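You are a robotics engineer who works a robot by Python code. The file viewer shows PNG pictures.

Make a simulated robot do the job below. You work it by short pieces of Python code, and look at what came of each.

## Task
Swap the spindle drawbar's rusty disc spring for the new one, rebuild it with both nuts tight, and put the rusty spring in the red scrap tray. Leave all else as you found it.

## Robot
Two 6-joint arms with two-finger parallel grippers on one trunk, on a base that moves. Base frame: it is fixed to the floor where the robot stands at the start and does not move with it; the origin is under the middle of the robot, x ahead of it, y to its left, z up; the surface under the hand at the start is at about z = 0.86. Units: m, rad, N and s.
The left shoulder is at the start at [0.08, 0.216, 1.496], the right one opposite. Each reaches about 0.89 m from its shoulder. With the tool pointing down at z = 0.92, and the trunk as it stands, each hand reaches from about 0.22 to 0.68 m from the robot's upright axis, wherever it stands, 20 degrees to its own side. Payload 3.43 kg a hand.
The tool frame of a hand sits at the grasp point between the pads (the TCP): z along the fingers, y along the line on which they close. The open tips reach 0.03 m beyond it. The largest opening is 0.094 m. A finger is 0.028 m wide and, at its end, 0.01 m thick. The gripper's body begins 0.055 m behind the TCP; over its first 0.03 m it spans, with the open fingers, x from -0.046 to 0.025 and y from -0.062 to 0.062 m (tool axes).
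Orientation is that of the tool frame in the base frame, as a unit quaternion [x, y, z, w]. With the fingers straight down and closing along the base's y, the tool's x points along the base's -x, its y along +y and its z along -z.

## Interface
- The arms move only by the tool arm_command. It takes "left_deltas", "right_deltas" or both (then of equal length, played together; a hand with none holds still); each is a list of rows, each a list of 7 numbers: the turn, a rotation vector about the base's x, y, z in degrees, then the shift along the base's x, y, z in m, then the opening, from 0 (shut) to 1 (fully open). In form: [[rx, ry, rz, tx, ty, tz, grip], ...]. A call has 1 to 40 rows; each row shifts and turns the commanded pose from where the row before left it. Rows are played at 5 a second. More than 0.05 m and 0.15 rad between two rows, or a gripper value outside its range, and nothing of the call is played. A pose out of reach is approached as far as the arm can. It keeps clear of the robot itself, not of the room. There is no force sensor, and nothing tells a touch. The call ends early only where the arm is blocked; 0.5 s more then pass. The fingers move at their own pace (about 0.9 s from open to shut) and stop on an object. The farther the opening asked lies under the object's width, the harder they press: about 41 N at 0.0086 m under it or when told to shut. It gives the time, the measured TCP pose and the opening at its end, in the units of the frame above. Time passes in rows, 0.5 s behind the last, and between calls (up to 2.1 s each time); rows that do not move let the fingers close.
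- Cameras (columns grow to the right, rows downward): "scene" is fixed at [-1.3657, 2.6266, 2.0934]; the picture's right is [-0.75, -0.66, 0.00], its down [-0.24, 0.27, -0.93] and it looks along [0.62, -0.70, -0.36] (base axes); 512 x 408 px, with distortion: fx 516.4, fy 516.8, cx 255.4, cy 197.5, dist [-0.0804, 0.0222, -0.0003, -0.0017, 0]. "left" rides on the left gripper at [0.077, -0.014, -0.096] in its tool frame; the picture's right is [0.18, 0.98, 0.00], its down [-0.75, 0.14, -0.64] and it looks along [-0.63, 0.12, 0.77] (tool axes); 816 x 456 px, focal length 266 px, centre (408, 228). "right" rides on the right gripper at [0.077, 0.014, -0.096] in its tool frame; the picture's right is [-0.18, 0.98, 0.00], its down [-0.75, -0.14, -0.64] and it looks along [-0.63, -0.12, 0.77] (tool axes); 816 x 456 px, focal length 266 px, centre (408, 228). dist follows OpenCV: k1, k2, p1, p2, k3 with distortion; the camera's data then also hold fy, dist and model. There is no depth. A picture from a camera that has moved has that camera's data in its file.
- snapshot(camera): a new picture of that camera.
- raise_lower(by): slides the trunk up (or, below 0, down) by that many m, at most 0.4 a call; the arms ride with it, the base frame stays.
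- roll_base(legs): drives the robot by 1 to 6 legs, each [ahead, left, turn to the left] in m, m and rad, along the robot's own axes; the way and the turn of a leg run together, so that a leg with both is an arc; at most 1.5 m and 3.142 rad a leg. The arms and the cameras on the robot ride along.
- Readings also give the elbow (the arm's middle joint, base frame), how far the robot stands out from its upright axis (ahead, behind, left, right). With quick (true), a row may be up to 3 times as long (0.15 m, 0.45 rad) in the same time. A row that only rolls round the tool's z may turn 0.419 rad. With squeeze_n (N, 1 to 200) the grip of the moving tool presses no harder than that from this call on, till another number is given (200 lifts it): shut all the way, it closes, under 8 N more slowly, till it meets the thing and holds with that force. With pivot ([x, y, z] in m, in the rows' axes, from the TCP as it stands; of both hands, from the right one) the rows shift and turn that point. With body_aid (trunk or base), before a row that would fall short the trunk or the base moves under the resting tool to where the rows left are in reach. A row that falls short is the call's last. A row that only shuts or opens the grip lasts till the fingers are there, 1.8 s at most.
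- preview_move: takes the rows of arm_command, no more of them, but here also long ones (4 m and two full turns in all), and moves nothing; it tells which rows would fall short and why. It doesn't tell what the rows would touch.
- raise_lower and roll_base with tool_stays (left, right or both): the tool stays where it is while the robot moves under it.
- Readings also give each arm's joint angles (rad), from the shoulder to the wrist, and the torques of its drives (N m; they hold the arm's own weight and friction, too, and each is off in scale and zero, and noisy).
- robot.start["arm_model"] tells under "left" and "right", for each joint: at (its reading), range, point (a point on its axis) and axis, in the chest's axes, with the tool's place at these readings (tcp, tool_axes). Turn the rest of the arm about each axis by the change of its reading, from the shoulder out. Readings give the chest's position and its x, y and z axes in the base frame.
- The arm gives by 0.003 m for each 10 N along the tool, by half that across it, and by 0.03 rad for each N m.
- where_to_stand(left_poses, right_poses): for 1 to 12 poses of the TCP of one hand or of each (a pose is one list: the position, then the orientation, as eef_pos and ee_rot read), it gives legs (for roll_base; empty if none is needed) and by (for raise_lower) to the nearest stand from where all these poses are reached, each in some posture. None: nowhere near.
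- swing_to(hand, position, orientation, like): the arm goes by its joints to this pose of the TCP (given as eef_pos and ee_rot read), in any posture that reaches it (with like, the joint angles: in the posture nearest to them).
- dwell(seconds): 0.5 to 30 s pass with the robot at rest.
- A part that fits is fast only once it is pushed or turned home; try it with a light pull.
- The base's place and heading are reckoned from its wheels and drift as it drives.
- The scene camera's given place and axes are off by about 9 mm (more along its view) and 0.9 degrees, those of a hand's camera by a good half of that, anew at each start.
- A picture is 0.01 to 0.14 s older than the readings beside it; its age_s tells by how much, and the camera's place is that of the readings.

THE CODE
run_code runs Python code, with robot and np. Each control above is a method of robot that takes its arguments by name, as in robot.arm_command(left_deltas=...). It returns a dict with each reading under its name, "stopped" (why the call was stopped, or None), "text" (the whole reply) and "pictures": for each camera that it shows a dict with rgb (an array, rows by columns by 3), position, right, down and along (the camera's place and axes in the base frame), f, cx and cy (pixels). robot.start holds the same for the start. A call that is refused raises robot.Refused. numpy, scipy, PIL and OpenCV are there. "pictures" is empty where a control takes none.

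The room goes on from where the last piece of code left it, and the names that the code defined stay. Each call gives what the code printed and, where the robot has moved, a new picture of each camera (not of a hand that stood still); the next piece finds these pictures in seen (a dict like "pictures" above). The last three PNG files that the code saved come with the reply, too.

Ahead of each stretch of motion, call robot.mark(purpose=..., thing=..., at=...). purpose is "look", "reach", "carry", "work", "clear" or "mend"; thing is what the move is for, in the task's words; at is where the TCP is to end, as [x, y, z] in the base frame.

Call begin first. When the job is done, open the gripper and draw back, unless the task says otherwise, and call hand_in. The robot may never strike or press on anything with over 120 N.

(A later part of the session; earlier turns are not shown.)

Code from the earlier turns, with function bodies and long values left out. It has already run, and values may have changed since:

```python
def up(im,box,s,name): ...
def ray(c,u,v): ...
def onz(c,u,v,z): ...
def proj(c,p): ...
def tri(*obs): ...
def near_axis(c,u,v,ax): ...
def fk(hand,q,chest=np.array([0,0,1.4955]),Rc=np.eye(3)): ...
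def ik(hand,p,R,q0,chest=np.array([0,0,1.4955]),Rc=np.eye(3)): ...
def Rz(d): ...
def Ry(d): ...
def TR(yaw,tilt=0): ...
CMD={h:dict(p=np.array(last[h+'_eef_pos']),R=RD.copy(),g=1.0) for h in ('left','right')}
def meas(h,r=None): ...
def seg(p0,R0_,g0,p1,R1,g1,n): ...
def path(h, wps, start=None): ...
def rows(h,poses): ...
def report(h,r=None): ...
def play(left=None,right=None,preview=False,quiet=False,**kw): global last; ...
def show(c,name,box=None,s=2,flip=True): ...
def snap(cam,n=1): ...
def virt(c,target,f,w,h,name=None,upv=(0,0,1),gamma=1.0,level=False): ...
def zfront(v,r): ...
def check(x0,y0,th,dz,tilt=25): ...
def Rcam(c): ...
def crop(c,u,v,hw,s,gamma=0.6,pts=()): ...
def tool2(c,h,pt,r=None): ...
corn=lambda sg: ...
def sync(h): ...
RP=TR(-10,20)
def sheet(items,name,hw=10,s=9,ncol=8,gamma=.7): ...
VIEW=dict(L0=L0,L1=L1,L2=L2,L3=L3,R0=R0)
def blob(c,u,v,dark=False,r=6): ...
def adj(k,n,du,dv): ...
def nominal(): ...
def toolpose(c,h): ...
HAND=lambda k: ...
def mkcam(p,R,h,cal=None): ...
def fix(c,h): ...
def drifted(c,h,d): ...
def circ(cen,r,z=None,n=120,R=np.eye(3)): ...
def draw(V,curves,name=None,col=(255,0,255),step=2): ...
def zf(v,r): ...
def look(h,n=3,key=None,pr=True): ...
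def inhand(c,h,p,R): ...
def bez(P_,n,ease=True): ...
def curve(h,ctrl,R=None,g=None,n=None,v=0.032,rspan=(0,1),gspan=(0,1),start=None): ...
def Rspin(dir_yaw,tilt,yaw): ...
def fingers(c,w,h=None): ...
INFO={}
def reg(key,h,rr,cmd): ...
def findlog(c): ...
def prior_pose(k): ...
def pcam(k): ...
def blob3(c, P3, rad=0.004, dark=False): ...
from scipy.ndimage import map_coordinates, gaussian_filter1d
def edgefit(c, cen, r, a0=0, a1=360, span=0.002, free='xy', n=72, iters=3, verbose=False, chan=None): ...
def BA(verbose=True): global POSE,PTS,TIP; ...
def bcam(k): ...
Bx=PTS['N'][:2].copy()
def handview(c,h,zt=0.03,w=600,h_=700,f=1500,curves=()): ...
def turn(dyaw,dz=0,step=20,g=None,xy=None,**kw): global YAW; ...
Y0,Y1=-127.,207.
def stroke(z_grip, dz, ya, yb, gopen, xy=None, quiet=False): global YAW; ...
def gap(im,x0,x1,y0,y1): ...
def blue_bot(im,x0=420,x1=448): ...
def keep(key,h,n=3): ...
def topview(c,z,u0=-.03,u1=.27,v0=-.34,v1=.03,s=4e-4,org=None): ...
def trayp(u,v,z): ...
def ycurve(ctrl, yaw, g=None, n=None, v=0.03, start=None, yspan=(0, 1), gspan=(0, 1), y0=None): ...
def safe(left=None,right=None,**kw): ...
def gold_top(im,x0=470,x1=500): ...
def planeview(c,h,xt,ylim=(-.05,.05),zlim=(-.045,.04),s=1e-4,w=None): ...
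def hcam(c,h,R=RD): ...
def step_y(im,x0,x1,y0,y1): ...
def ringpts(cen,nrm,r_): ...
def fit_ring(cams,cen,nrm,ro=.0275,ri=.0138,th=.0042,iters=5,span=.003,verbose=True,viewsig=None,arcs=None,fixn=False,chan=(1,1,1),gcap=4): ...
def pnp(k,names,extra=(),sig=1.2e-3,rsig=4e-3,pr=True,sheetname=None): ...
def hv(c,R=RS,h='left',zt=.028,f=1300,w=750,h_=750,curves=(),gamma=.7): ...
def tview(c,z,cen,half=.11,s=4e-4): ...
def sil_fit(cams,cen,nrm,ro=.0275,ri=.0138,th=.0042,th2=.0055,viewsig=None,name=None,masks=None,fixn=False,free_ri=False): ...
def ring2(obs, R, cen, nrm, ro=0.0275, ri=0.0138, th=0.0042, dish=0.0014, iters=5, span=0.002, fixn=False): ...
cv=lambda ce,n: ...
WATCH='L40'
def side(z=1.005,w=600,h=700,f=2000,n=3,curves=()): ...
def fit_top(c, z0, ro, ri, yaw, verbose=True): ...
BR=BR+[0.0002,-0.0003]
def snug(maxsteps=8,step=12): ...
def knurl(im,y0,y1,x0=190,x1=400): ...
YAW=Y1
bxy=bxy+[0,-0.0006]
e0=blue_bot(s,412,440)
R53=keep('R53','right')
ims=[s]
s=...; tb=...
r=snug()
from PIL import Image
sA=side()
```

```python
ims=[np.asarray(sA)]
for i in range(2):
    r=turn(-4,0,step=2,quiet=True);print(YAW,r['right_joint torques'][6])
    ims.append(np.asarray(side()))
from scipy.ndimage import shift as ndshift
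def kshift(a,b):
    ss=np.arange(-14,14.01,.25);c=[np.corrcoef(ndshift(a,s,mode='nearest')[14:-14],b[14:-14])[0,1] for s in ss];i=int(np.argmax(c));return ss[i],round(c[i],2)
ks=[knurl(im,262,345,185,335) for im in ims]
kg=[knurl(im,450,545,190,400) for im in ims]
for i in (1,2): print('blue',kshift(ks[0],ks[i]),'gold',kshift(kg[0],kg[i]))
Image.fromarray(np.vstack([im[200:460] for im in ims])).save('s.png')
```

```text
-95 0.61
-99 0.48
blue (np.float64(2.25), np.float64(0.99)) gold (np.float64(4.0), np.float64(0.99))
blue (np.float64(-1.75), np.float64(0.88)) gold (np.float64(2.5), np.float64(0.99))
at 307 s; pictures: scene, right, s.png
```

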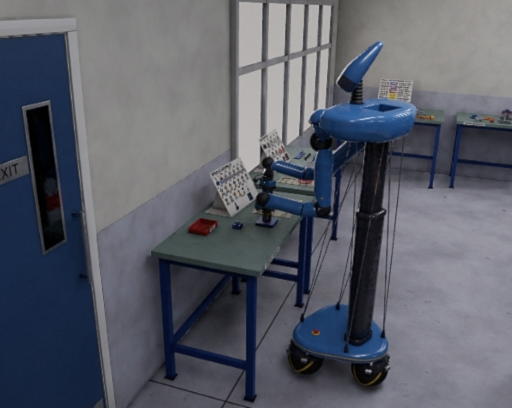

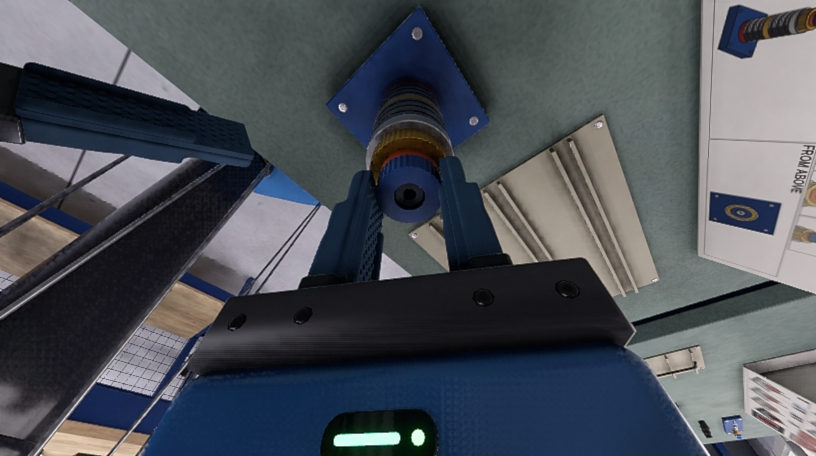

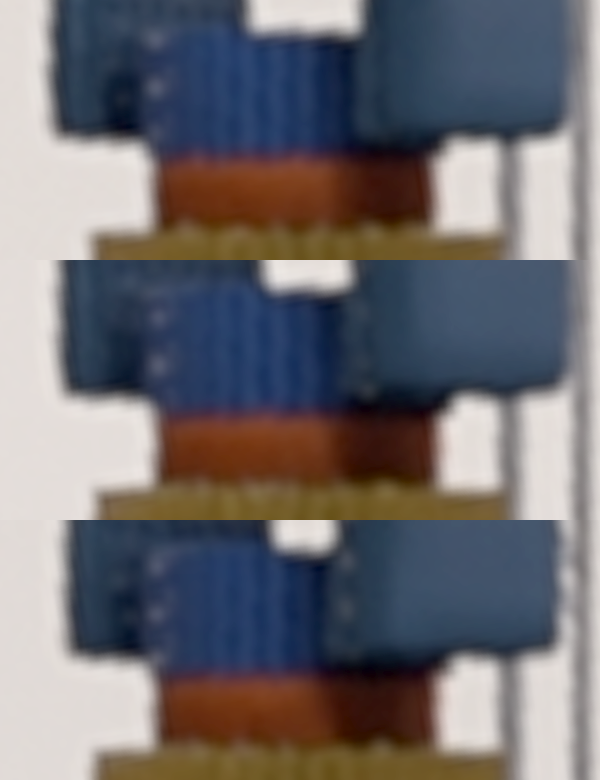

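```python
import cv2
def kshift2(a,b,m=10,rg=12):
    ss=np.arange(-rg,rg+.01,.25);c=[np.corrcoef(ndshift(a,s,mode='nearest')[m:-m],b[m:-m])[0,1] for s in ss];i=int(np.argmax(c));return float(ss[i]),round(float(c[i]),2)
def prof(im,y0,y1,x0,x1):
    a=im[y0:y1].astype(float).mean((0,2));a=a-gaussian_filter1d(a,10);return a[x0:x1]
for i in (1,2):
    print('blue',kshift2(prof(ims[0],262,345,190,305),prof(ims[i],262,345,190,305)),'gold',kshift2(prof(ims[0],450,545,190,400),prof(ims[i],450,545,190,400)),'ring edges',kshift2(prof(ims[0],375,410,130,460),prof(ims[i],375,410,130,460)))
big=np.vstack([cv2.resize(cv2.normalize(im[250:350,130:380].astype(np.float32).mean(2),None,0,600,cv2.NORM_MINMAX).clip(0,255).astype(np.uint8),None,fx=3,fy=2) for im in ims])
Image.fromarray(big).save('s.png')
import matplotlib; matplotlib.use('Agg'); import matplotlib.pyplot as plt
plt.figure(figsize=(9,4))
for im in ims: plt.plot(np.arange(140,350),im[275:345,140:350].astype(float).mean((0,2)))
plt.ylim(30,100);plt.savefig('p.png');plt.close()
```

```text
blue (2.0, 0.99) gold (4.0, 1.0) ring edges (3.25, 0.99)
blue (-1.25, 0.98) gold (2.5, 0.99) ring edges (2.0, 0.99)
Traceback (most recent call last):
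  File "code91", line 10, in <module>
    import matplotlib; matplotlib.use('Agg'); import matplotlib.pyplot as plt
    ^^^^^^^^^^^^^^^^^
ModuleNotFoundError: No module named 'matplotlib'
at 307 s; pictures: s.png
```

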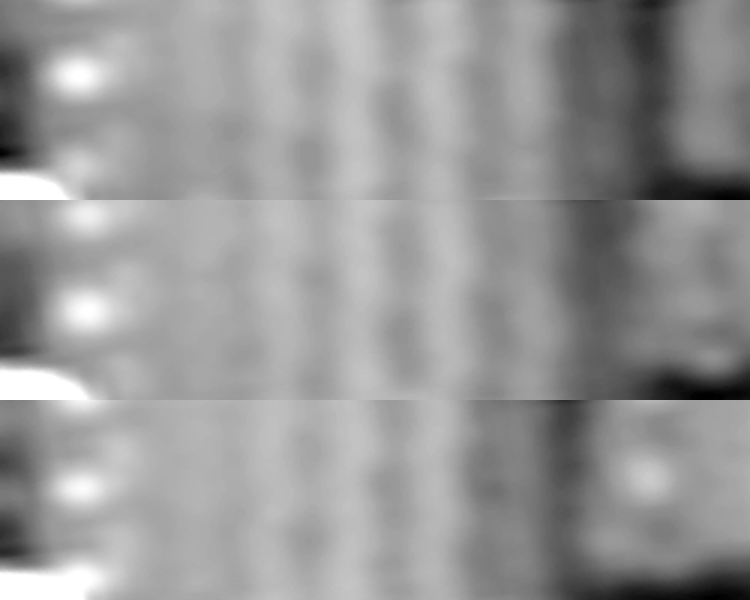

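```python
p0=CMD['right']['p'].copy()
park_r=np.array([0.462,0.275,1.03])
ps=[(p0,TR(YAW),0.62)]
ps+=[(p0+[0,0,0.012],TR(YAW),0.7),(p0+[0,-0.002,0.024],TR(YAW+6),0.8)]
st=ps[-1]
ps+=ycurve([[0.4646,0.37,1.07],[0.463,0.31,1.045],park_r],90,g=1.0,n=10,start=st,y0=YAW+6)
pv=play(right=ps,preview=True)
print([np.round(p[0],3) for p in ps])
```

```text
13 rows every row is in reach
[array([0.465, 0.417, 1.039]), array([0.465, 0.417, 1.051]), array([0.465, 0.415, 1.063]), array([0.465, 0.406, 1.064]), array([0.465, 0.394, 1.064]), array([0.464, 0.378, 1.063]), array([0.464, 0.361, 1.06 ]), array([0.464, 0.343, 1.055]), array([0.463, 0.326, 1.05 ]), array([0.463, 0.309, 1.044]), array([0.463, 0.295, 1.038]), array([0.462, 0.283, 1.033]), array([0.462, 0.275, 1.03 ])]
at 307 s; pictures: scene
```

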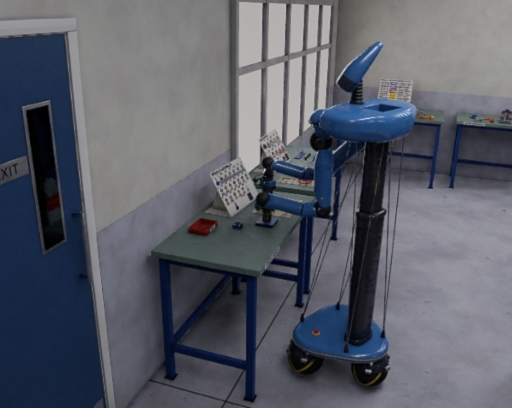

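```python
robot.mark(purpose='clear',thing='blue lock nut',at=list(park_r))
try:
    r=play(right=ps);YAW=90
except robot.Refused as e:
    print('refused',e)
sB=side();Image.fromarray(np.asarray(sB)).save('s.png')
```

```text
refused row 4 steps farther than a row can; nothing moved
at 307 s; pictures: scene, s.png
```

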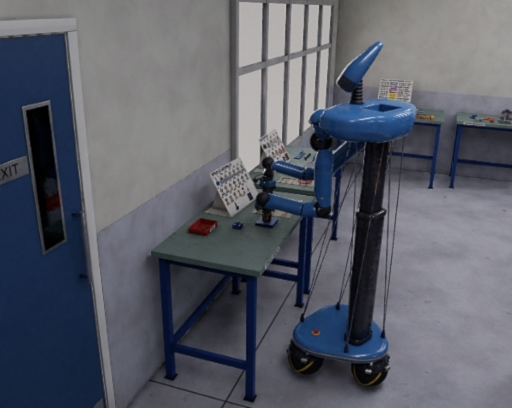

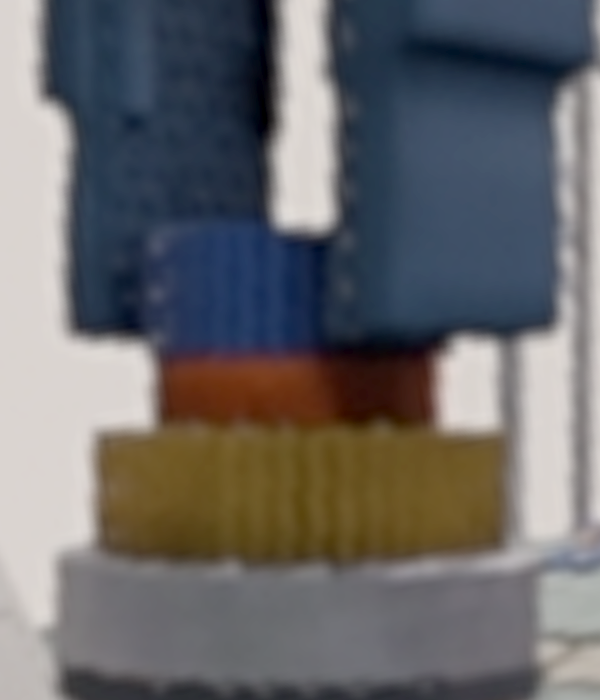

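```python
ps=ps[:3]
ps+=ycurve([[0.4646,0.37,1.07],[0.463,0.31,1.045],park_r],80,g=1.0,start=ps[-1],y0=YAW+6)
r=safe(right=ps);YAW=80
sB=side();Image.fromarray(np.asarray(sB)).save('s.png')
```

```text
right p [0.4612 0.2743 1.0293] err mm [-0.8 -0.7 -0.7] rot err deg [0.25 0.06 0.02] w 0.0929 q [-0.525, 0.401, 0.0, 1.588, 0.003, -1.988, -0.937] tau [-0.76, 14.49, 0.08, 6.91, 0.03, -0.09, 0.08]
at 313 s; pictures: scene, right, s.png
```

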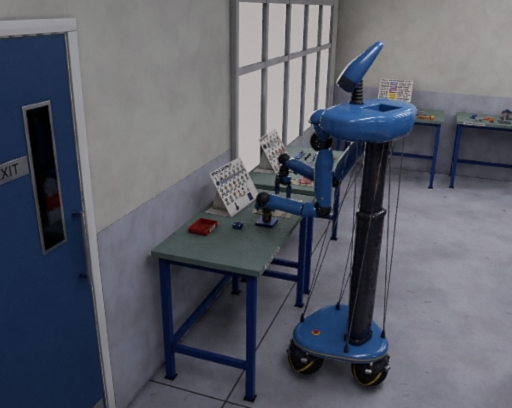

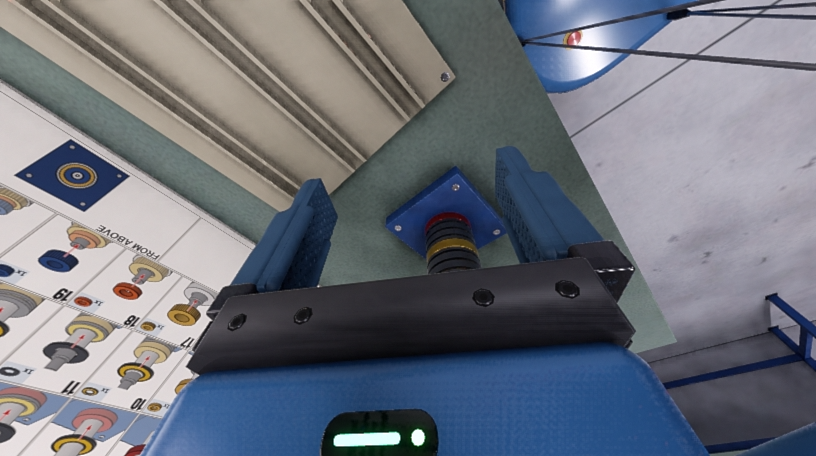

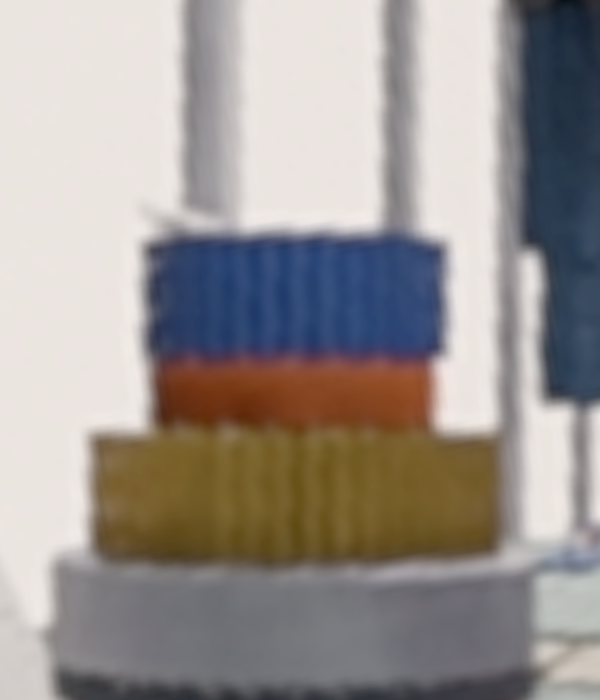

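```python
def tile(keys,f=1100,w=420,h_=520,zt=.035):
    out=[]
    for k in keys:
        c=VIEW[k];im=hv(c,RP,f=f,w=w,h_=h_,zt=zt);im=np.ascontiguousarray(im)
        cv2.putText(im,k,(5,22),0,.7,(255,255,0),2);out.append(im)
    return out
ks=[k for k in ['L4','L5','L8','L9','L11','L12','L13'] if k in VIEW]
print(ks,[k for k in POSE if k[0]=='L'],[k for k in INFO if k[0]=='L'])
for k in ks:
    if k in INFO: print(k,INFO[k][1][0],POSE[k][0] if k in POSE else None)
t=tile(ks)
while len(t)%3: t.append(np.zeros_like(t[0]))
Image.fromarray(np.vstack([np.hstack(t[i:i+3]) for i in range(0,len(t),3)])).save('t.png')
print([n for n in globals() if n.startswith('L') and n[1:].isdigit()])
```

```text
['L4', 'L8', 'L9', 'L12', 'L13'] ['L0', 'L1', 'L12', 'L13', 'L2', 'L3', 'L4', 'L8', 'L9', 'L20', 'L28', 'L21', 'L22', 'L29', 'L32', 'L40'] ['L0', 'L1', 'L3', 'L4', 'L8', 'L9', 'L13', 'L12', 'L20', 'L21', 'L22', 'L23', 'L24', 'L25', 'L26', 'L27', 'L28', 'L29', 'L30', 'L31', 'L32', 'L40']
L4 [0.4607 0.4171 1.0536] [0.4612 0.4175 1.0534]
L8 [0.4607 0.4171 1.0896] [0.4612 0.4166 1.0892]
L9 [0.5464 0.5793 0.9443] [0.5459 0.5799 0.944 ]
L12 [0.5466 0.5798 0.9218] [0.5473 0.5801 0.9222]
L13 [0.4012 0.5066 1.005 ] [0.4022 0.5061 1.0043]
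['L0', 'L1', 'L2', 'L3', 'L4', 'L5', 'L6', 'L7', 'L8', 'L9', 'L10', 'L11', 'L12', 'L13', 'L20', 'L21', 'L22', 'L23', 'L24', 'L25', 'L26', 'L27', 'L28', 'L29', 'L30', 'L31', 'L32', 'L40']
at 313 s; pictures: t.png
```

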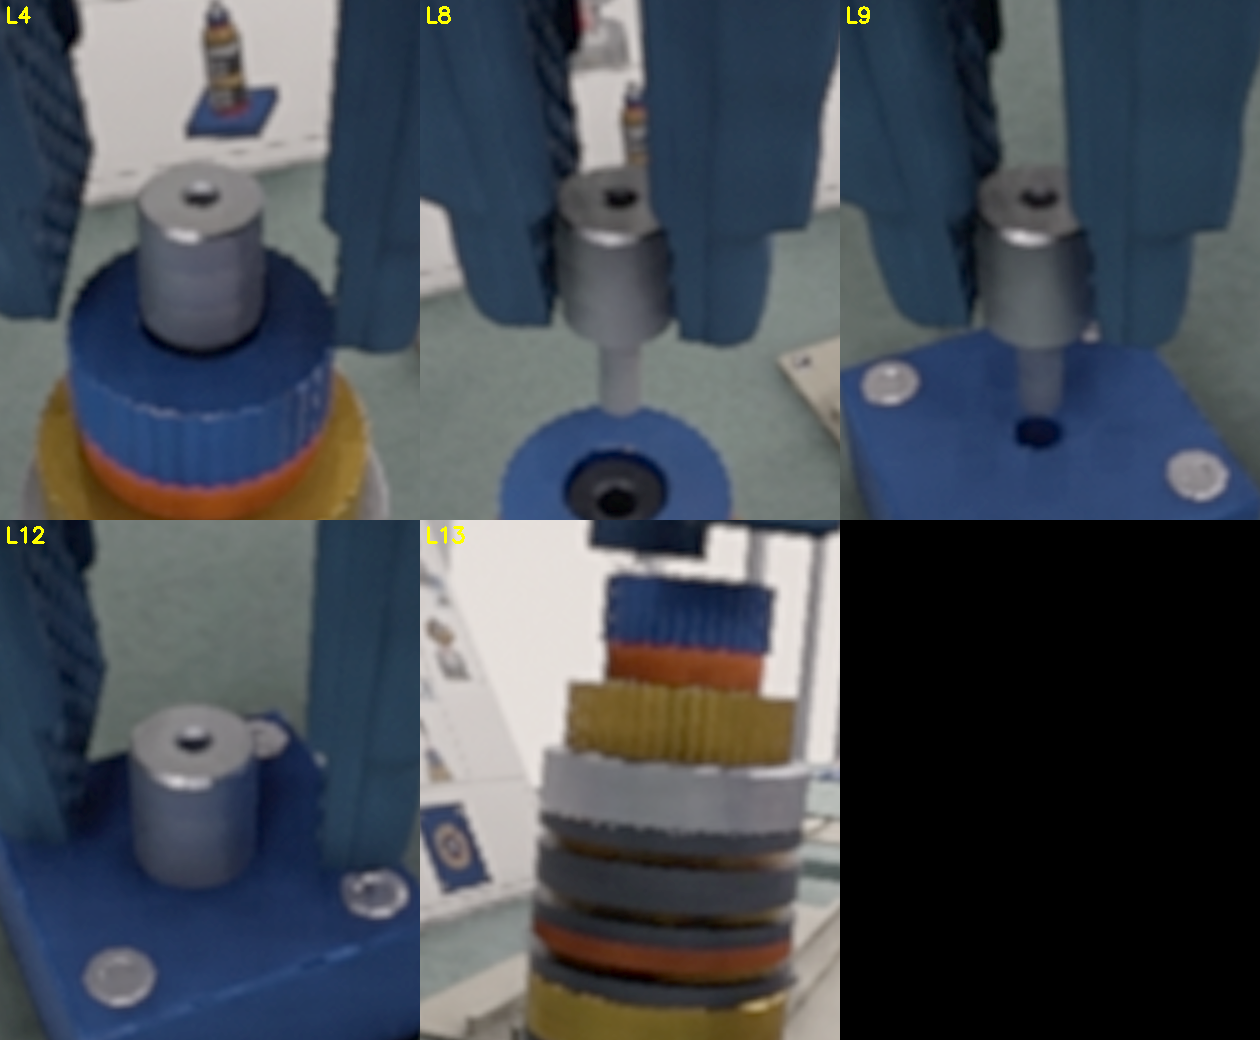

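```python
cN=snap('left',4)
def sv(c,z=0.985,w=520,h=1000,f=1500):
    o=bcam(WATCH);o['rgb']=c['rgb'];return virt(o,[*Bx,z],f,w,h,gamma=.7,level=True)['rgb']
a=sv(VIEW['L13']);b=sv(cN)
Image.fromarray(np.hstack([a,b])).save('t.png')
def vprof(im,x0=200,x1=320): return im[:,x0:x1].astype(float).mean(1)
pa,pb=vprof(a),vprof(b)
def edges(p):
    g=np.linalg.norm(gaussian_filter1d(p,2,axis=0,order=1),axis=1)
    from scipy.signal import find_peaks
    pk,_=find_peaks(g,height=1.8,distance=10);out=[]
    for k in pk:
        d=(g[k-1]-g[k+1])/(2*(g[k-1]-2*g[k]+g[k+1]));out.append(round(k+d,1))
    return out
print(edges(pa));print(edges(pb))
```

```text
[np.float64(186.0), np.float64(200.4), np.float64(246.2), np.float64(272.8), np.float64(365.6), np.float64(419.3), np.float64(524.6), np.float64(614.9), np.float64(648.2), np.float64(668.8), np.float64(731.7), np.float64(751.8), np.float64(780.8), np.float64(815.1), np.float64(834.4), np.float64(866.0), np.float64(953.4), np.float64(986.8)]
[np.float64(282.4), np.float64(375.5), np.float64(428.1), np.float64(531.5), np.float64(544.4), np.float64(622.6), np.float64(655.8), np.float64(676.1), np.float64(740.0), np.float64(758.4), np.float64(821.9), np.float64(841.6), np.float64(871.7), np.float64(960.3), np.float64(992.9)]
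at 313 s; pictures: t.png
```

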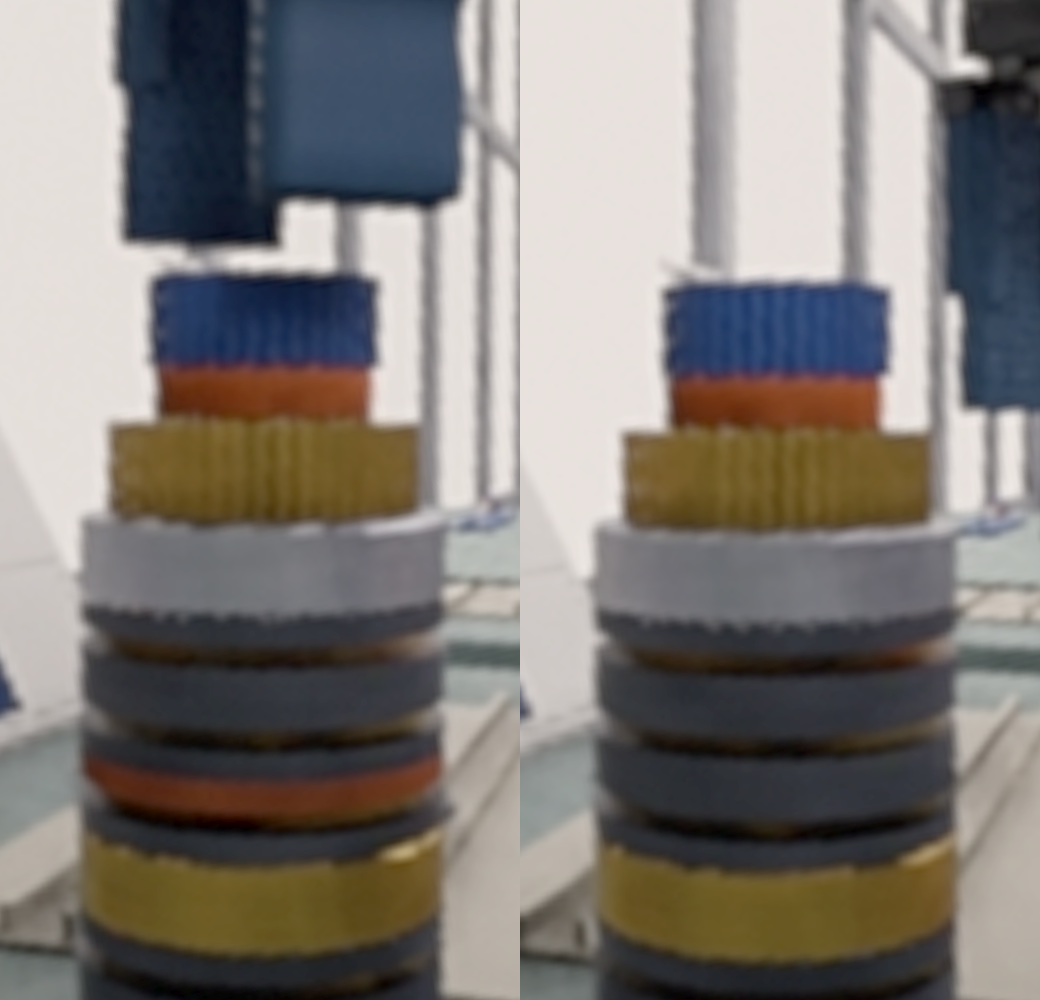

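```python
pin_r=np.array([0.5464,0.5802,0.9202])
hov=pin_r+[0,0,0.03]
ps=curve('left',[[0.43,0.555,1.02],[0.53,0.58,1.01],hov],R=RP,g=0.36,rspan=(0,.85),gspan=(0,.7))
ps+=path('left',[dict(p=pin_r+[0,0,.008],n=2),dict(p=pin_r,n=2)],start=ps[-1])
robot.mark(purpose='reach',thing='pin',at=list(pin_r))
r=safe(left=ps)
c=keep('L50','left')
Image.fromarray(np.hstack(tile(['L4','L12','L50']))).save('t.png')
```

```text
left p [0.5452 0.5795 0.9207] err mm [-1.2 -0.7  0.5] rot err deg [-0.1   0.12  0.07] w 0.0342 q [0.304, 0.208, 0.0, 1.487, 0.14, -1.377, -0.415] tau [-1.6, 20.33, 0.73, 5.63, 0.17, 0.3, 0.01]
left true p [0.5462 0.5804 0.922 ] -cmd mm [-0.18  0.17  1.83] rot deg [-0.03  0.09  0.21]
at 316 s; pictures: scene, left, t.png
```

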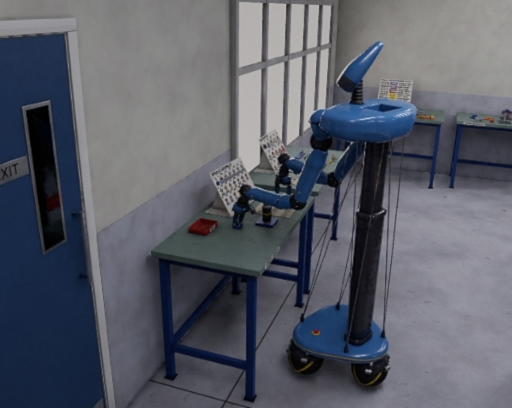

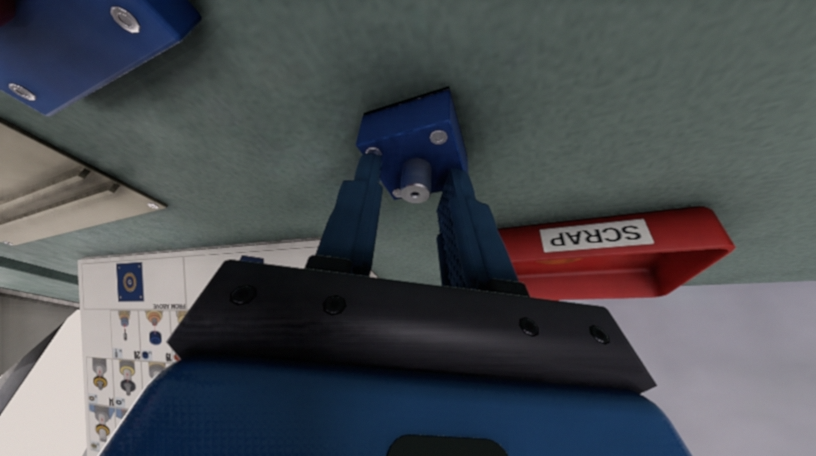

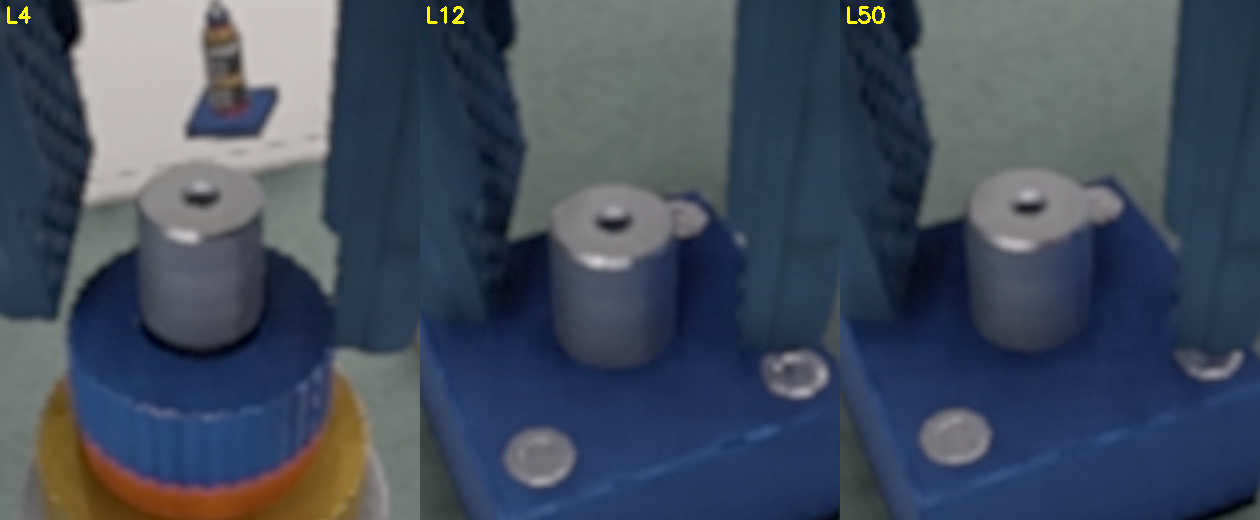

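```python
pin_r2=pin_r+0.0011*RP[:,1]
ps=[(pin_r2,RP,0.28),(pin_r2,RP,0.0)]
r=play(left=ps,squeeze_n=200)
c=keep('L51','left')
Image.fromarray(np.hstack(tile(['L8','L50','L51']))).save('t.png')
```

```text
left p [0.5456 0.5803 0.9211] err mm [-1.  -1.   0.9] rot err deg [-0.1   0.12  0.07] w 0.014 q [0.305, 0.211, 0.0, 1.484, 0.14, -1.375, -0.417] tau [-1.39, 19.47, 0.59, 5.75, 0.22, 0.18, -0.03]
left true p [0.5472 0.5811 0.9208] -cmd mm [ 0.57 -0.15  0.64] rot deg [0.1  0.13 0.01]
at 317 s; pictures: scene, left, t.png
```

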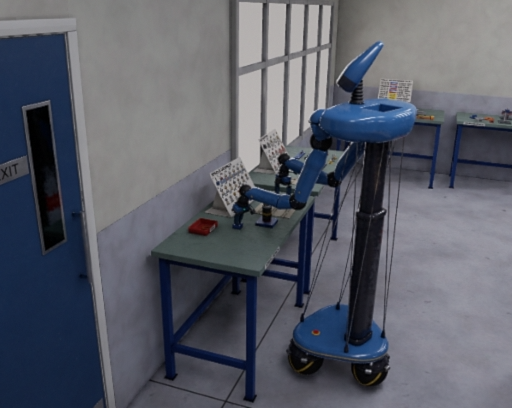

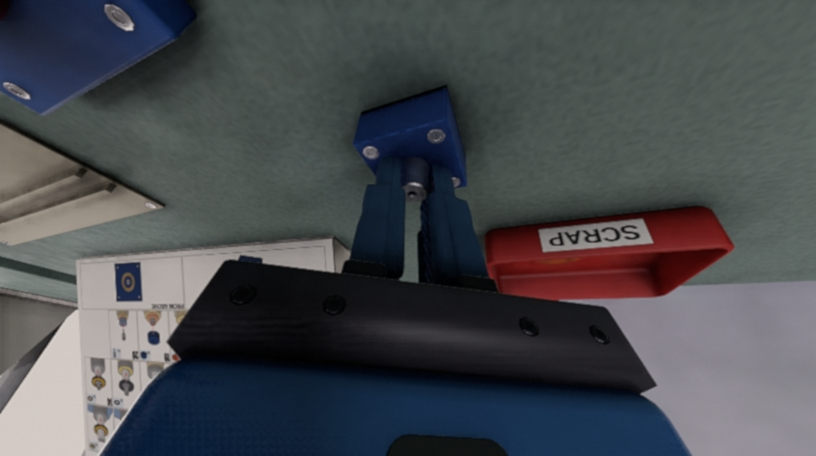

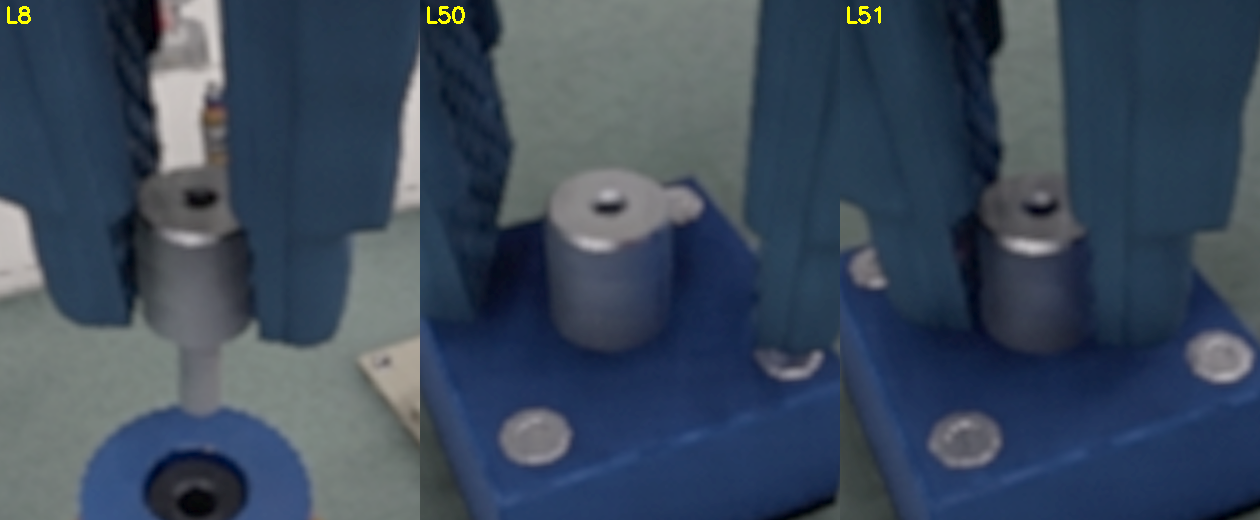

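```python
c51=pnp('L51',['h1','h2','C'],sheetname='s.png')
c4=bcam('L4');c8=bcam('L8')
c50=pnp('L50',['h2','C'])
# pin top centre: edge fit of top face
for k,c,cen in (('L4',c4,PTS['T']),('L50',c50,[*PTS['H'][:2],0.9031]),('L51',c51,[*PTS['H'][:2],0.9031])):
    ce,rr=edgefit(c,cen,0.0072,a0=-60,a1=60,span=.0012,free='xy',verbose=True)
    cb,rr=edgefit(c,np.array(cen)-[0,0,.018],0.0075,a0=-60,a1=60,span=.0012,free='xy',verbose=True)
    print(k,'top - tcp',np.round((ce-c['tp'])*1e3,2),'bot - tcp',np.round((cb-c['tp'])*1e3,2))
```

```text
L51 pose [0.5461 0.5807 0.9207] -cmd [-0.47 -0.54  0.53] [0.02 0.19 0.03] res [ 0.2 -0.1 -0.1  0.  -0.   0. ]
L50 pose [0.5452 0.5795 0.9211] -cmd [-1.23 -0.67  0.9 ] [-0.01  0.11  0.1 ] res [-0.  0. -0. -0.]
edgefit [0.4642 0.4169 1.0379] 0.0072 med res 0.1
edgefit [0.4644 0.417  1.0199] 0.0075 med res 0.01
L4 top - tcp [  3.06  -0.53 -15.51] bot - tcp [  3.19  -0.5  -33.51]
edgefit [0.5489 0.5812 0.9031] 0.0072 med res 0.6
edgefit [0.5503 0.5805 0.8851] 0.0075 med res 0.08
L50 top - tcp [  3.77   1.64 -18.  ] bot - tcp [  5.16   1.   -36.  ]
edgefit [0.5503 0.5798 0.9031] 0.0072 med res 0.26
edgefit [0.5504 0.5803 0.8851] 0.0075 med res 0.08
L51 top - tcp [  4.15  -0.91 -17.63] bot - tcp [  4.23  -0.4  -35.63]
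at 317 s; pictures: s.png
```

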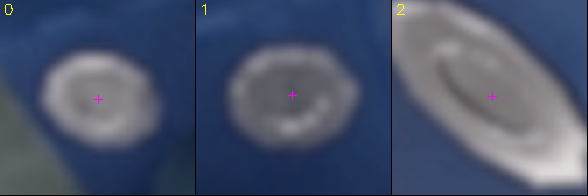

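```python
seat=np.array([0.4600,0.4173,1.0556])
hovP=seat+[0,0,0.0205]
up=pin_r2+[0,0,0.026]
ps=path('left',[dict(p=pin_r2+[0,0,.008],n=1),dict(p=up,n=2)])
ps+=curve('left',[[up[0],up[1],1.07],[0.49,0.48,1.105],[seat[0],seat[1],1.10],seat+[0,0,.030]],start=ps[-1])
ps+=path('left',[dict(p=hovP,n=2)],start=ps[-1])
print(np.round([p[0] for p in ps],3))
robot.mark(purpose='carry',thing='pin',at=list(seat))
r=safe(left=ps)
c=keep('L52','left')
Image.fromarray(np.hstack(tile(['L8','L51','L52']))).save('t.png')
```

```text
[[0.547 0.581 0.928]
 [0.547 0.581 0.937]
 [0.547 0.581 0.946]
 [0.546 0.58  0.965]
 [0.543 0.575 0.992]
 [0.537 0.563 1.022]
 [0.525 0.542 1.05 ]
 [0.51  0.515 1.072]
 [0.494 0.484 1.087]
 [0.479 0.455 1.094]
 [0.467 0.431 1.094]
 [0.46  0.417 1.086]
 [0.46  0.417 1.081]
 [0.46  0.417 1.076]]
left p [0.46   0.4169 1.0766] err mm [ 0.  -0.4  0.5] rot err deg [-0.1   0.12  0.07] w 0.0141 q [-0.115, 0.086, 0.0, 2.162, -0.003, -1.901, 0.009] tau [-1.54, 14.91, 0.35, 5.18, 0.04, 0.27, -0.01]
left true p [0.461  0.4175 1.0785] -cmd mm [1.04 0.19 2.36] rot deg [0.08 0.07 0.16]
at 320 s; pictures: scene, left, t.png
```

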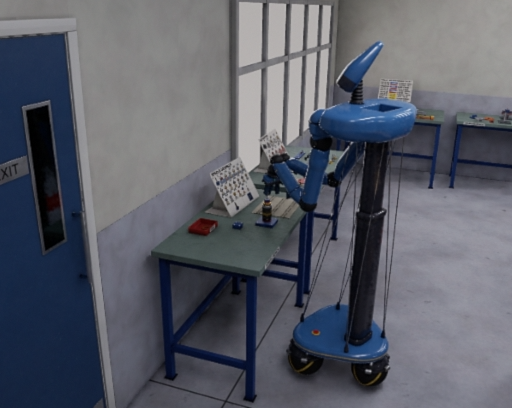

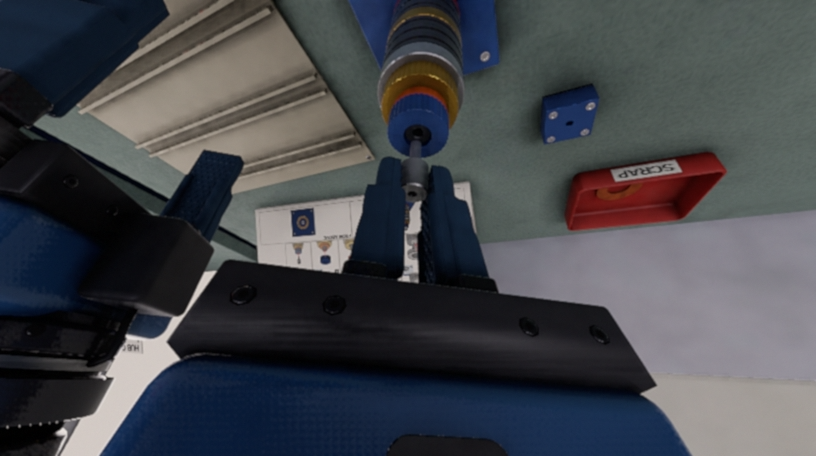

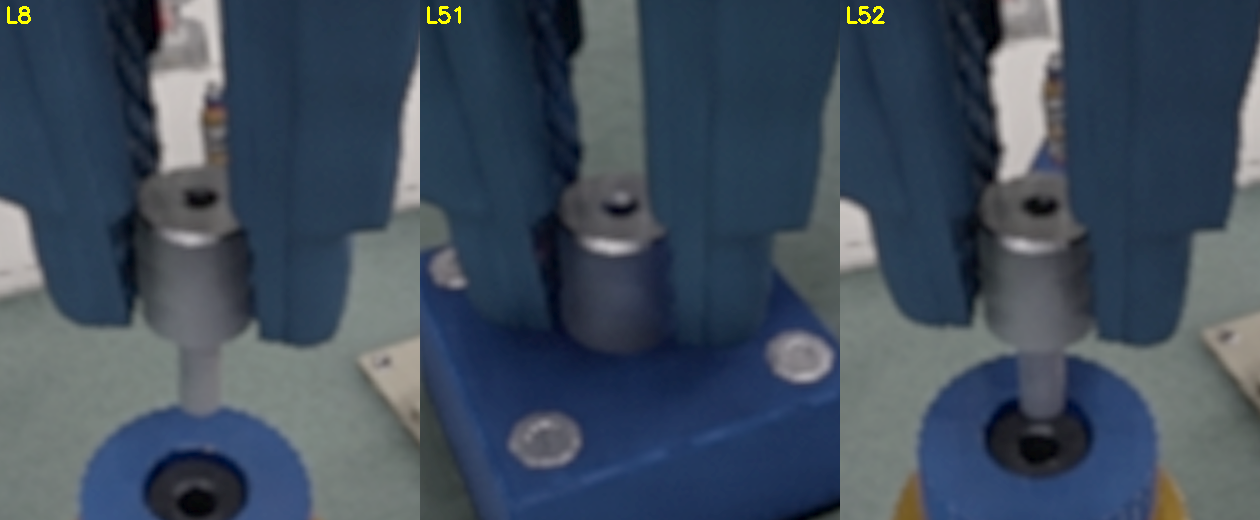

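```python
c52=pnp('L52',['h1','h2','h3','h4','C','t3'],sheetname='s.png')
c8=bcam('L8')
res={}
for k,c,dz in (('L8',c8,0),('L52',c52,-0.0021)):
    nt,_=edgefit(c,PTS['N'],0.0175,a0=60,a1=300,span=.0012,free='xy',verbose=True) if k=='L8' else edgefit(c,PTS['N'],0.0175,a0=70,a1=150,span=.0012,free='xy',verbose=True)
    bo,rb=edgefit(c,PTS['N'],0.0077,a0=-120,a1=120,span=.0012,free='xyr',verbose=True)
    hb,_=edgefit(c,c['tp']+[0.0035,-.0005,-0.0335+dz],0.0075,a0=-60,a1=60,span=.0012,free='xy',verbose=True)
    tp_,rt=edgefit(c,c['tp']+[0.0035,-.0005,-0.0525+dz],0.0028,a0=-80,a1=80,span=.001,free='xy',verbose=True)
    print(k,'tcp',c['tp'],'nut',nt,'hole',bo,'headbot',hb,'tip',tp_,'tip-tcp',np.round((tp_-c['tp'])*1e3,2))
    res[k]=(bo,hb,tp_)
bo,hb,tp_=res['L52']
V=virt(c52,[*Bx,1.024],2600,700,900,gamma=.6)
draw(V,[circ(PTS['N'],.0175),circ(PTS['N'],.0077),circ([*Bx,1.0155],.003),circ(tp_,.0028),circ(hb,.0075),np.array([[*tp_[:2],z] for z in np.linspace(1.0155,1.06,60)])],'t.png',step=3)
```

```text
L52 pose [0.4628 0.4165 1.0724] -cmd [ 2.84 -0.82 -3.74] [ 0.59 -0.24  0.67] res [-0.2  0.1  0.3  0.1 -0.2  0.2 -0.5  0.3 -0.5 -0.8  1.5  0.1]
edgefit [0.4643 0.4171 1.018 ] 0.0175 med res 0.12
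edgefit [0.4643 0.4171 1.018 ] 0.00808 med res 0.1
edgefit [0.4644 0.4163 1.0557] 0.0075 med res 0.09
edgefit [0.4653 0.4162 1.0367] 0.0028 med res 0.11
L8 tcp [0.4612 0.4166 1.0892] nut [0.4643 0.4171 1.018 ] hole [0.4643 0.4171 1.018 ] headbot [0.4644 0.4163 1.0557] tip [0.4653 0.4162 1.0367] tip-tcp [  4.09  -0.38 -52.5 ]
edgefit [0.4617 0.418  1.018 ] 0.0175 med res 0.12
edgefit [0.4623 0.4171 1.018 ] 0.00773 med res 0.06
edgefit [0.4673 0.4164 1.0368] 0.0075 med res 0.11
edgefit [0.4652 0.4164 1.0178] 0.0028 med res 0.11
L52 tcp [0.4628 0.4165 1.0724] nut [0.4617 0.418  1.018 ] hole [0.4623 0.4171 1.018 ] headbot [0.4673 0.4164 1.0368] tip [0.4652 0.4164 1.0178] tip-tcp [  2.39  -0.06 -54.6 ]
at 320 s; pictures: s.png, t.png
```

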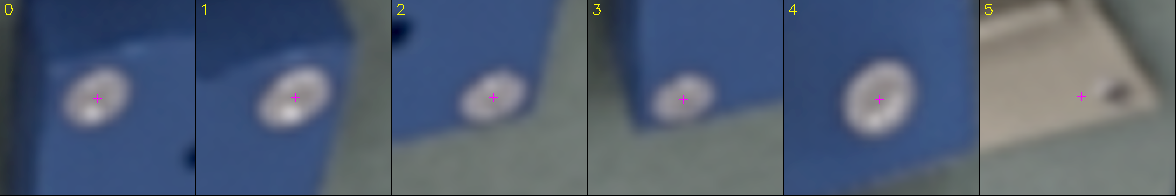

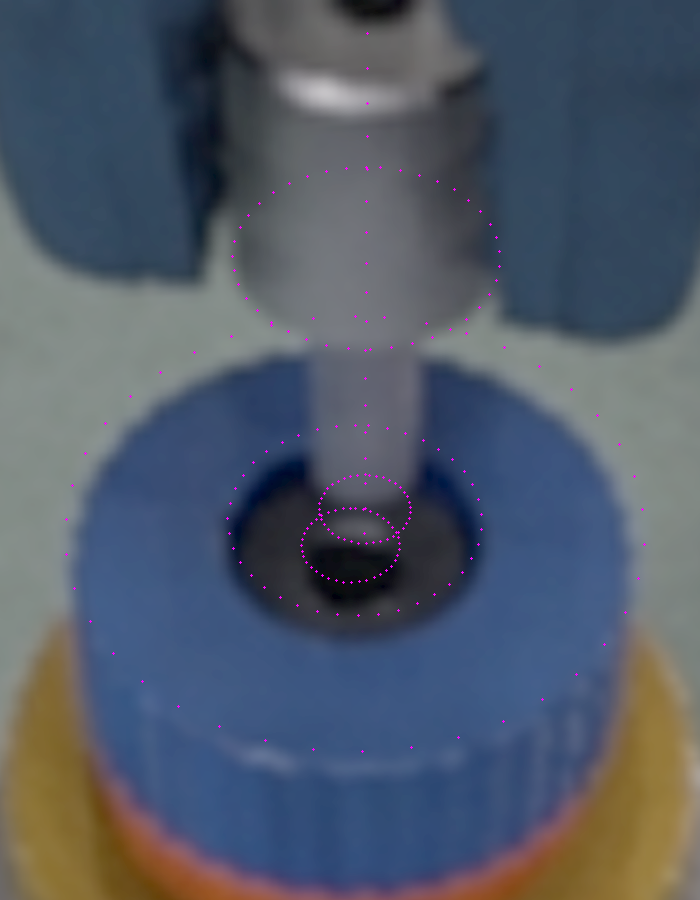

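```python
c52=pnp('L52',['h1','h2','h3','h4','C'])
for it in range(2):
    bo,rb=edgefit(c52,PTS['N'],0.0079,a0=-120,a1=120,span=.0015,free='xyr',verbose=True)
    uvN=proj(c52,bo)
    c52=pnp('L52',['h1','h2','h3','h4','C'],extra=[(PTS['N'],uvN),(PTS['N'],uvN)])
c=c52
hb,_=edgefit(c,c['tp']+[0.0042,-.0005,-0.0356],0.0075,a0=-60,a1=60,span=.0012,free='xy',verbose=True)
tp_,rt=edgefit(c,c['tp']+[0.0048,-.0008,-0.0546],0.0028,a0=-80,a1=80,span=.0006,free='xy',verbose=True)
print('headbot',hb,'tip',tp_,np.round((tp_-c['tp'])*1e3,2))
V=virt(c52,[*Bx,1.024],2600,700,900,gamma=.6)
draw(V,[circ(PTS['N'],.0175),circ(PTS['N'],.0079),circ([*Bx,1.0155],.003),circ(tp_,.0028),circ(hb,.0075),np.array([[*Bx,z] for z in np.linspace(1.0155,1.06,60)])],'t.png',step=3)
```

```text
L52 pose [0.4605 0.4169 1.0771] -cmd [ 0.5  -0.35  1.02] [0.07 0.01 0.24] res [-0.  -0.1  0.1  0.   0.1 -0.  -0.1  0.  -0.1  0.1]
edgefit [0.4638 0.417  1.018 ] 0.00803 med res 0.1
L52 pose [0.4607 0.417  1.0774] -cmd [ 0.7  -0.26  1.35] [0.03 0.09 0.24] res [-0.  -0.1  0.1  0.   0.  -0.  -0.1  0.1 -0.1  0.   0.   0.   0.   0. ]
edgefit [0.4642 0.417  1.018 ] 0.00805 med res 0.1
L52 pose [0.4607 0.417  1.0774] -cmd [ 0.7  -0.27  1.35] [0.03 0.09 0.24] res [-0.  -0.1  0.1  0.   0.  -0.  -0.1  0.1 -0.   0.   0.   0.   0.   0. ]
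edgefit [0.465  0.4166 1.0418] 0.0075 med res 0.1
edgefit [0.466  0.4166 1.0228] 0.0028 med res 0.19
headbot [0.465  0.4166 1.0418] tip [0.466  0.4166 1.0228] [  5.29  -0.47 -54.6 ]
at 320 s; pictures: t.png
```

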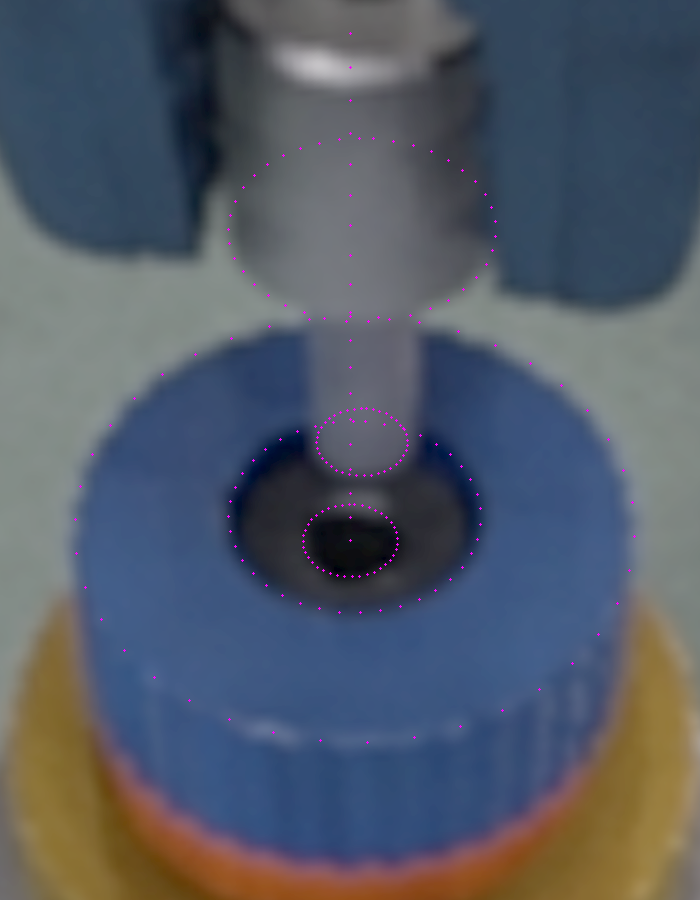

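```python
xyP=hovP[:2]+[-0.0007,0.0005]
ps=path('left',[dict(p=[*xyP,hovP[2]-0.003],n=2),dict(p=[*xyP,hovP[2]-0.013],n=4)])
r=play(left=ps)
def pinview(k):
    keep(k,'left');c=pnp(k,['h1','h2','h3','h4','C'],pr=False)
    for it in range(2):
        nt,_=edgefit(c,PTS['N'],0.0175,a0=-70,a1=70,span=.0012,free='xy');c=pnp(k,['h1','h2','h3','h4','C'],extra=[(PTS['N'],proj(c,nt))]*2,pr=it==1)
    return c
c53=pinview('L53')
Image.fromarray(np.hstack(tile(['L4','L52','L53'],f=1500,w=420,h_=700))).save('t.png')
```

```text
left p [0.4597 0.4185 1.0652] err mm [0.4 0.7 2.1] rot err deg [ 0.09 -0.01  0.23] w 0.0141 q [-0.115, 0.066, 0.0, 2.142, -0.005, -1.859, 0.007] tau [-1.83, 12.17, 0.51, 4.6, 0.47, -0.24, -0.01]
left true p [0.4598 0.4176 1.066 ] -cmd mm [ 0.53 -0.25  2.9 ] rot deg [ 0.26 -0.01  0.14]
L53 pose [0.4603 0.4182 1.0649] -cmd [0.96 0.43 1.8 ] [ 0.04 -0.19  0.14] res [-0.  -0.   0.1 -0.   0.2  0.2 -0.2 -0.  -0.4 -0.   0.1 -0.   0.1 -0. ]
at 322 s; pictures: scene, left, t.png
```

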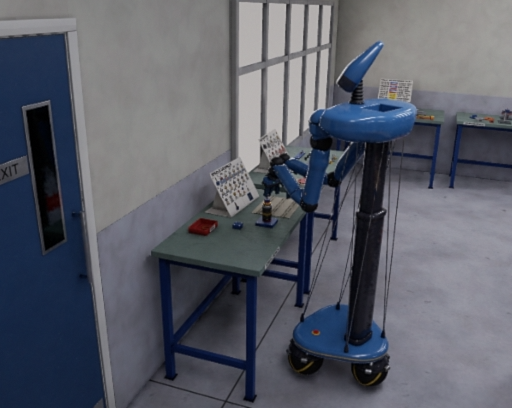

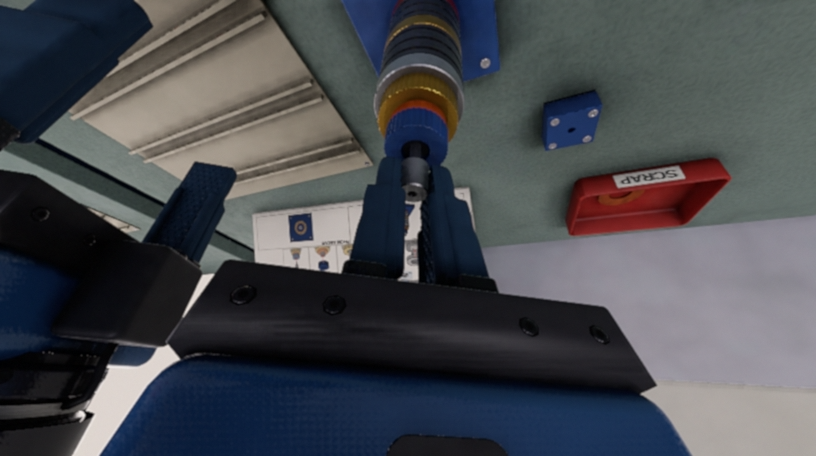

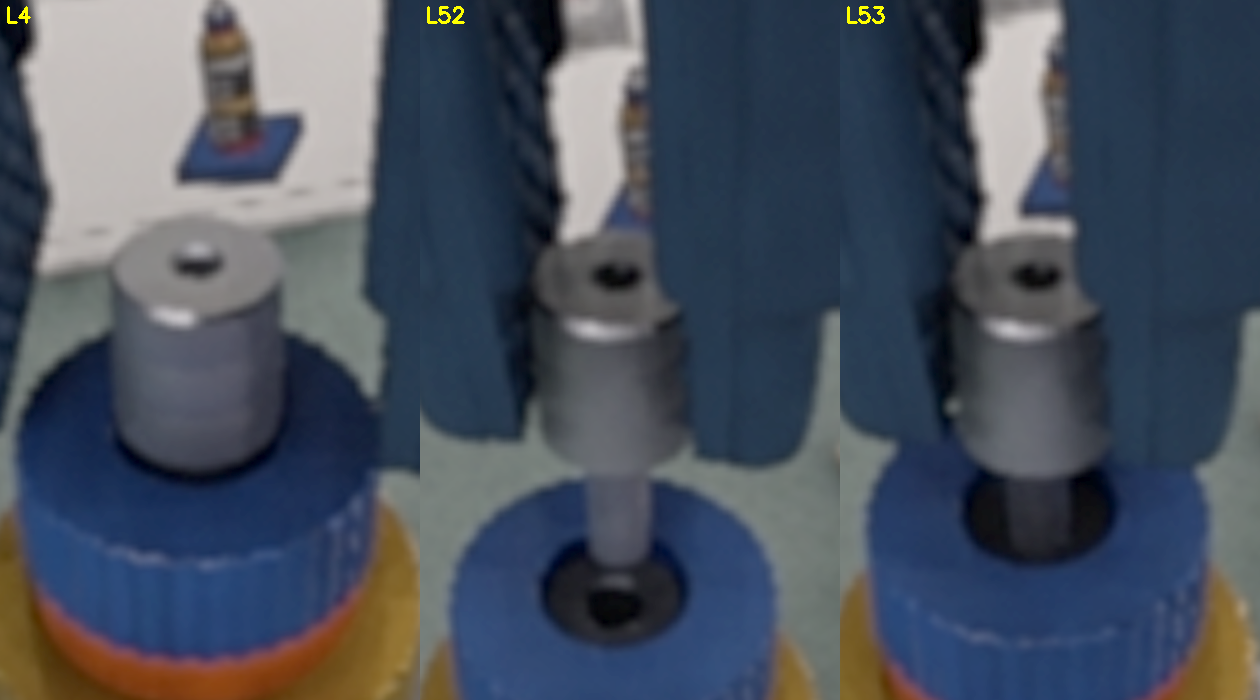

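```python
robot.mark(purpose='work',thing='pin',at=[*xyP,1.0556])
r=play(left=path('left',[dict(p=[*xyP,1.0505],n=6)]))
c54=pinview('L54')
def pintop(c):
    hb,_=edgefit(c,[*PTS['T'][:2],c['tp'][2]-0.0356],0.0075,a0=-60,a1=60,span=.0012,free='z')
    ht,_=edgefit(c,[*PTS['T'][:2],c['tp'][2]-0.0176],0.0072,a0=-60,a1=60,span=.0012,free='z')
    return hb[2],ht[2]
print(pintop(c54),pintop(c53))
Image.fromarray(np.hstack(tile(['L4','L53','L54'],f=1500,w=420,h_=700))).save('t.png')
```

```text
left p [0.4604 0.4165 1.0538] err mm [ 1.1 -1.3  3.3] rot err deg [ 0.06 -0.35  0.23] w 0.0141 q [-0.117, 0.049, 0.0, 2.122, -0.007, -1.819, 0.007] tau [-1.93, 7.81, 0.53, 3.38, 0.71, -0.7, 0.0]
left true p [0.4603 0.4172 1.0538] -cmd mm [ 0.96 -0.61  3.34] rot deg [ 0.18 -0.3   0.21]
L54 pose [0.4604 0.4172 1.0538] -cmd [ 1.14 -0.57  3.33] [ 0.33 -0.42  0.29] res [ 0.1 -0.1  0.1  0.1  0.1  0.  -0.1  0.  -0.2  0.   0.   0.   0.   0. ]
(np.float64(1.01880346885241), np.float64(1.0366547385208962)) (np.float64(1.0295152155777554), np.float64(1.047462003800648))
at 323 s; pictures: scene, left, t.png
```

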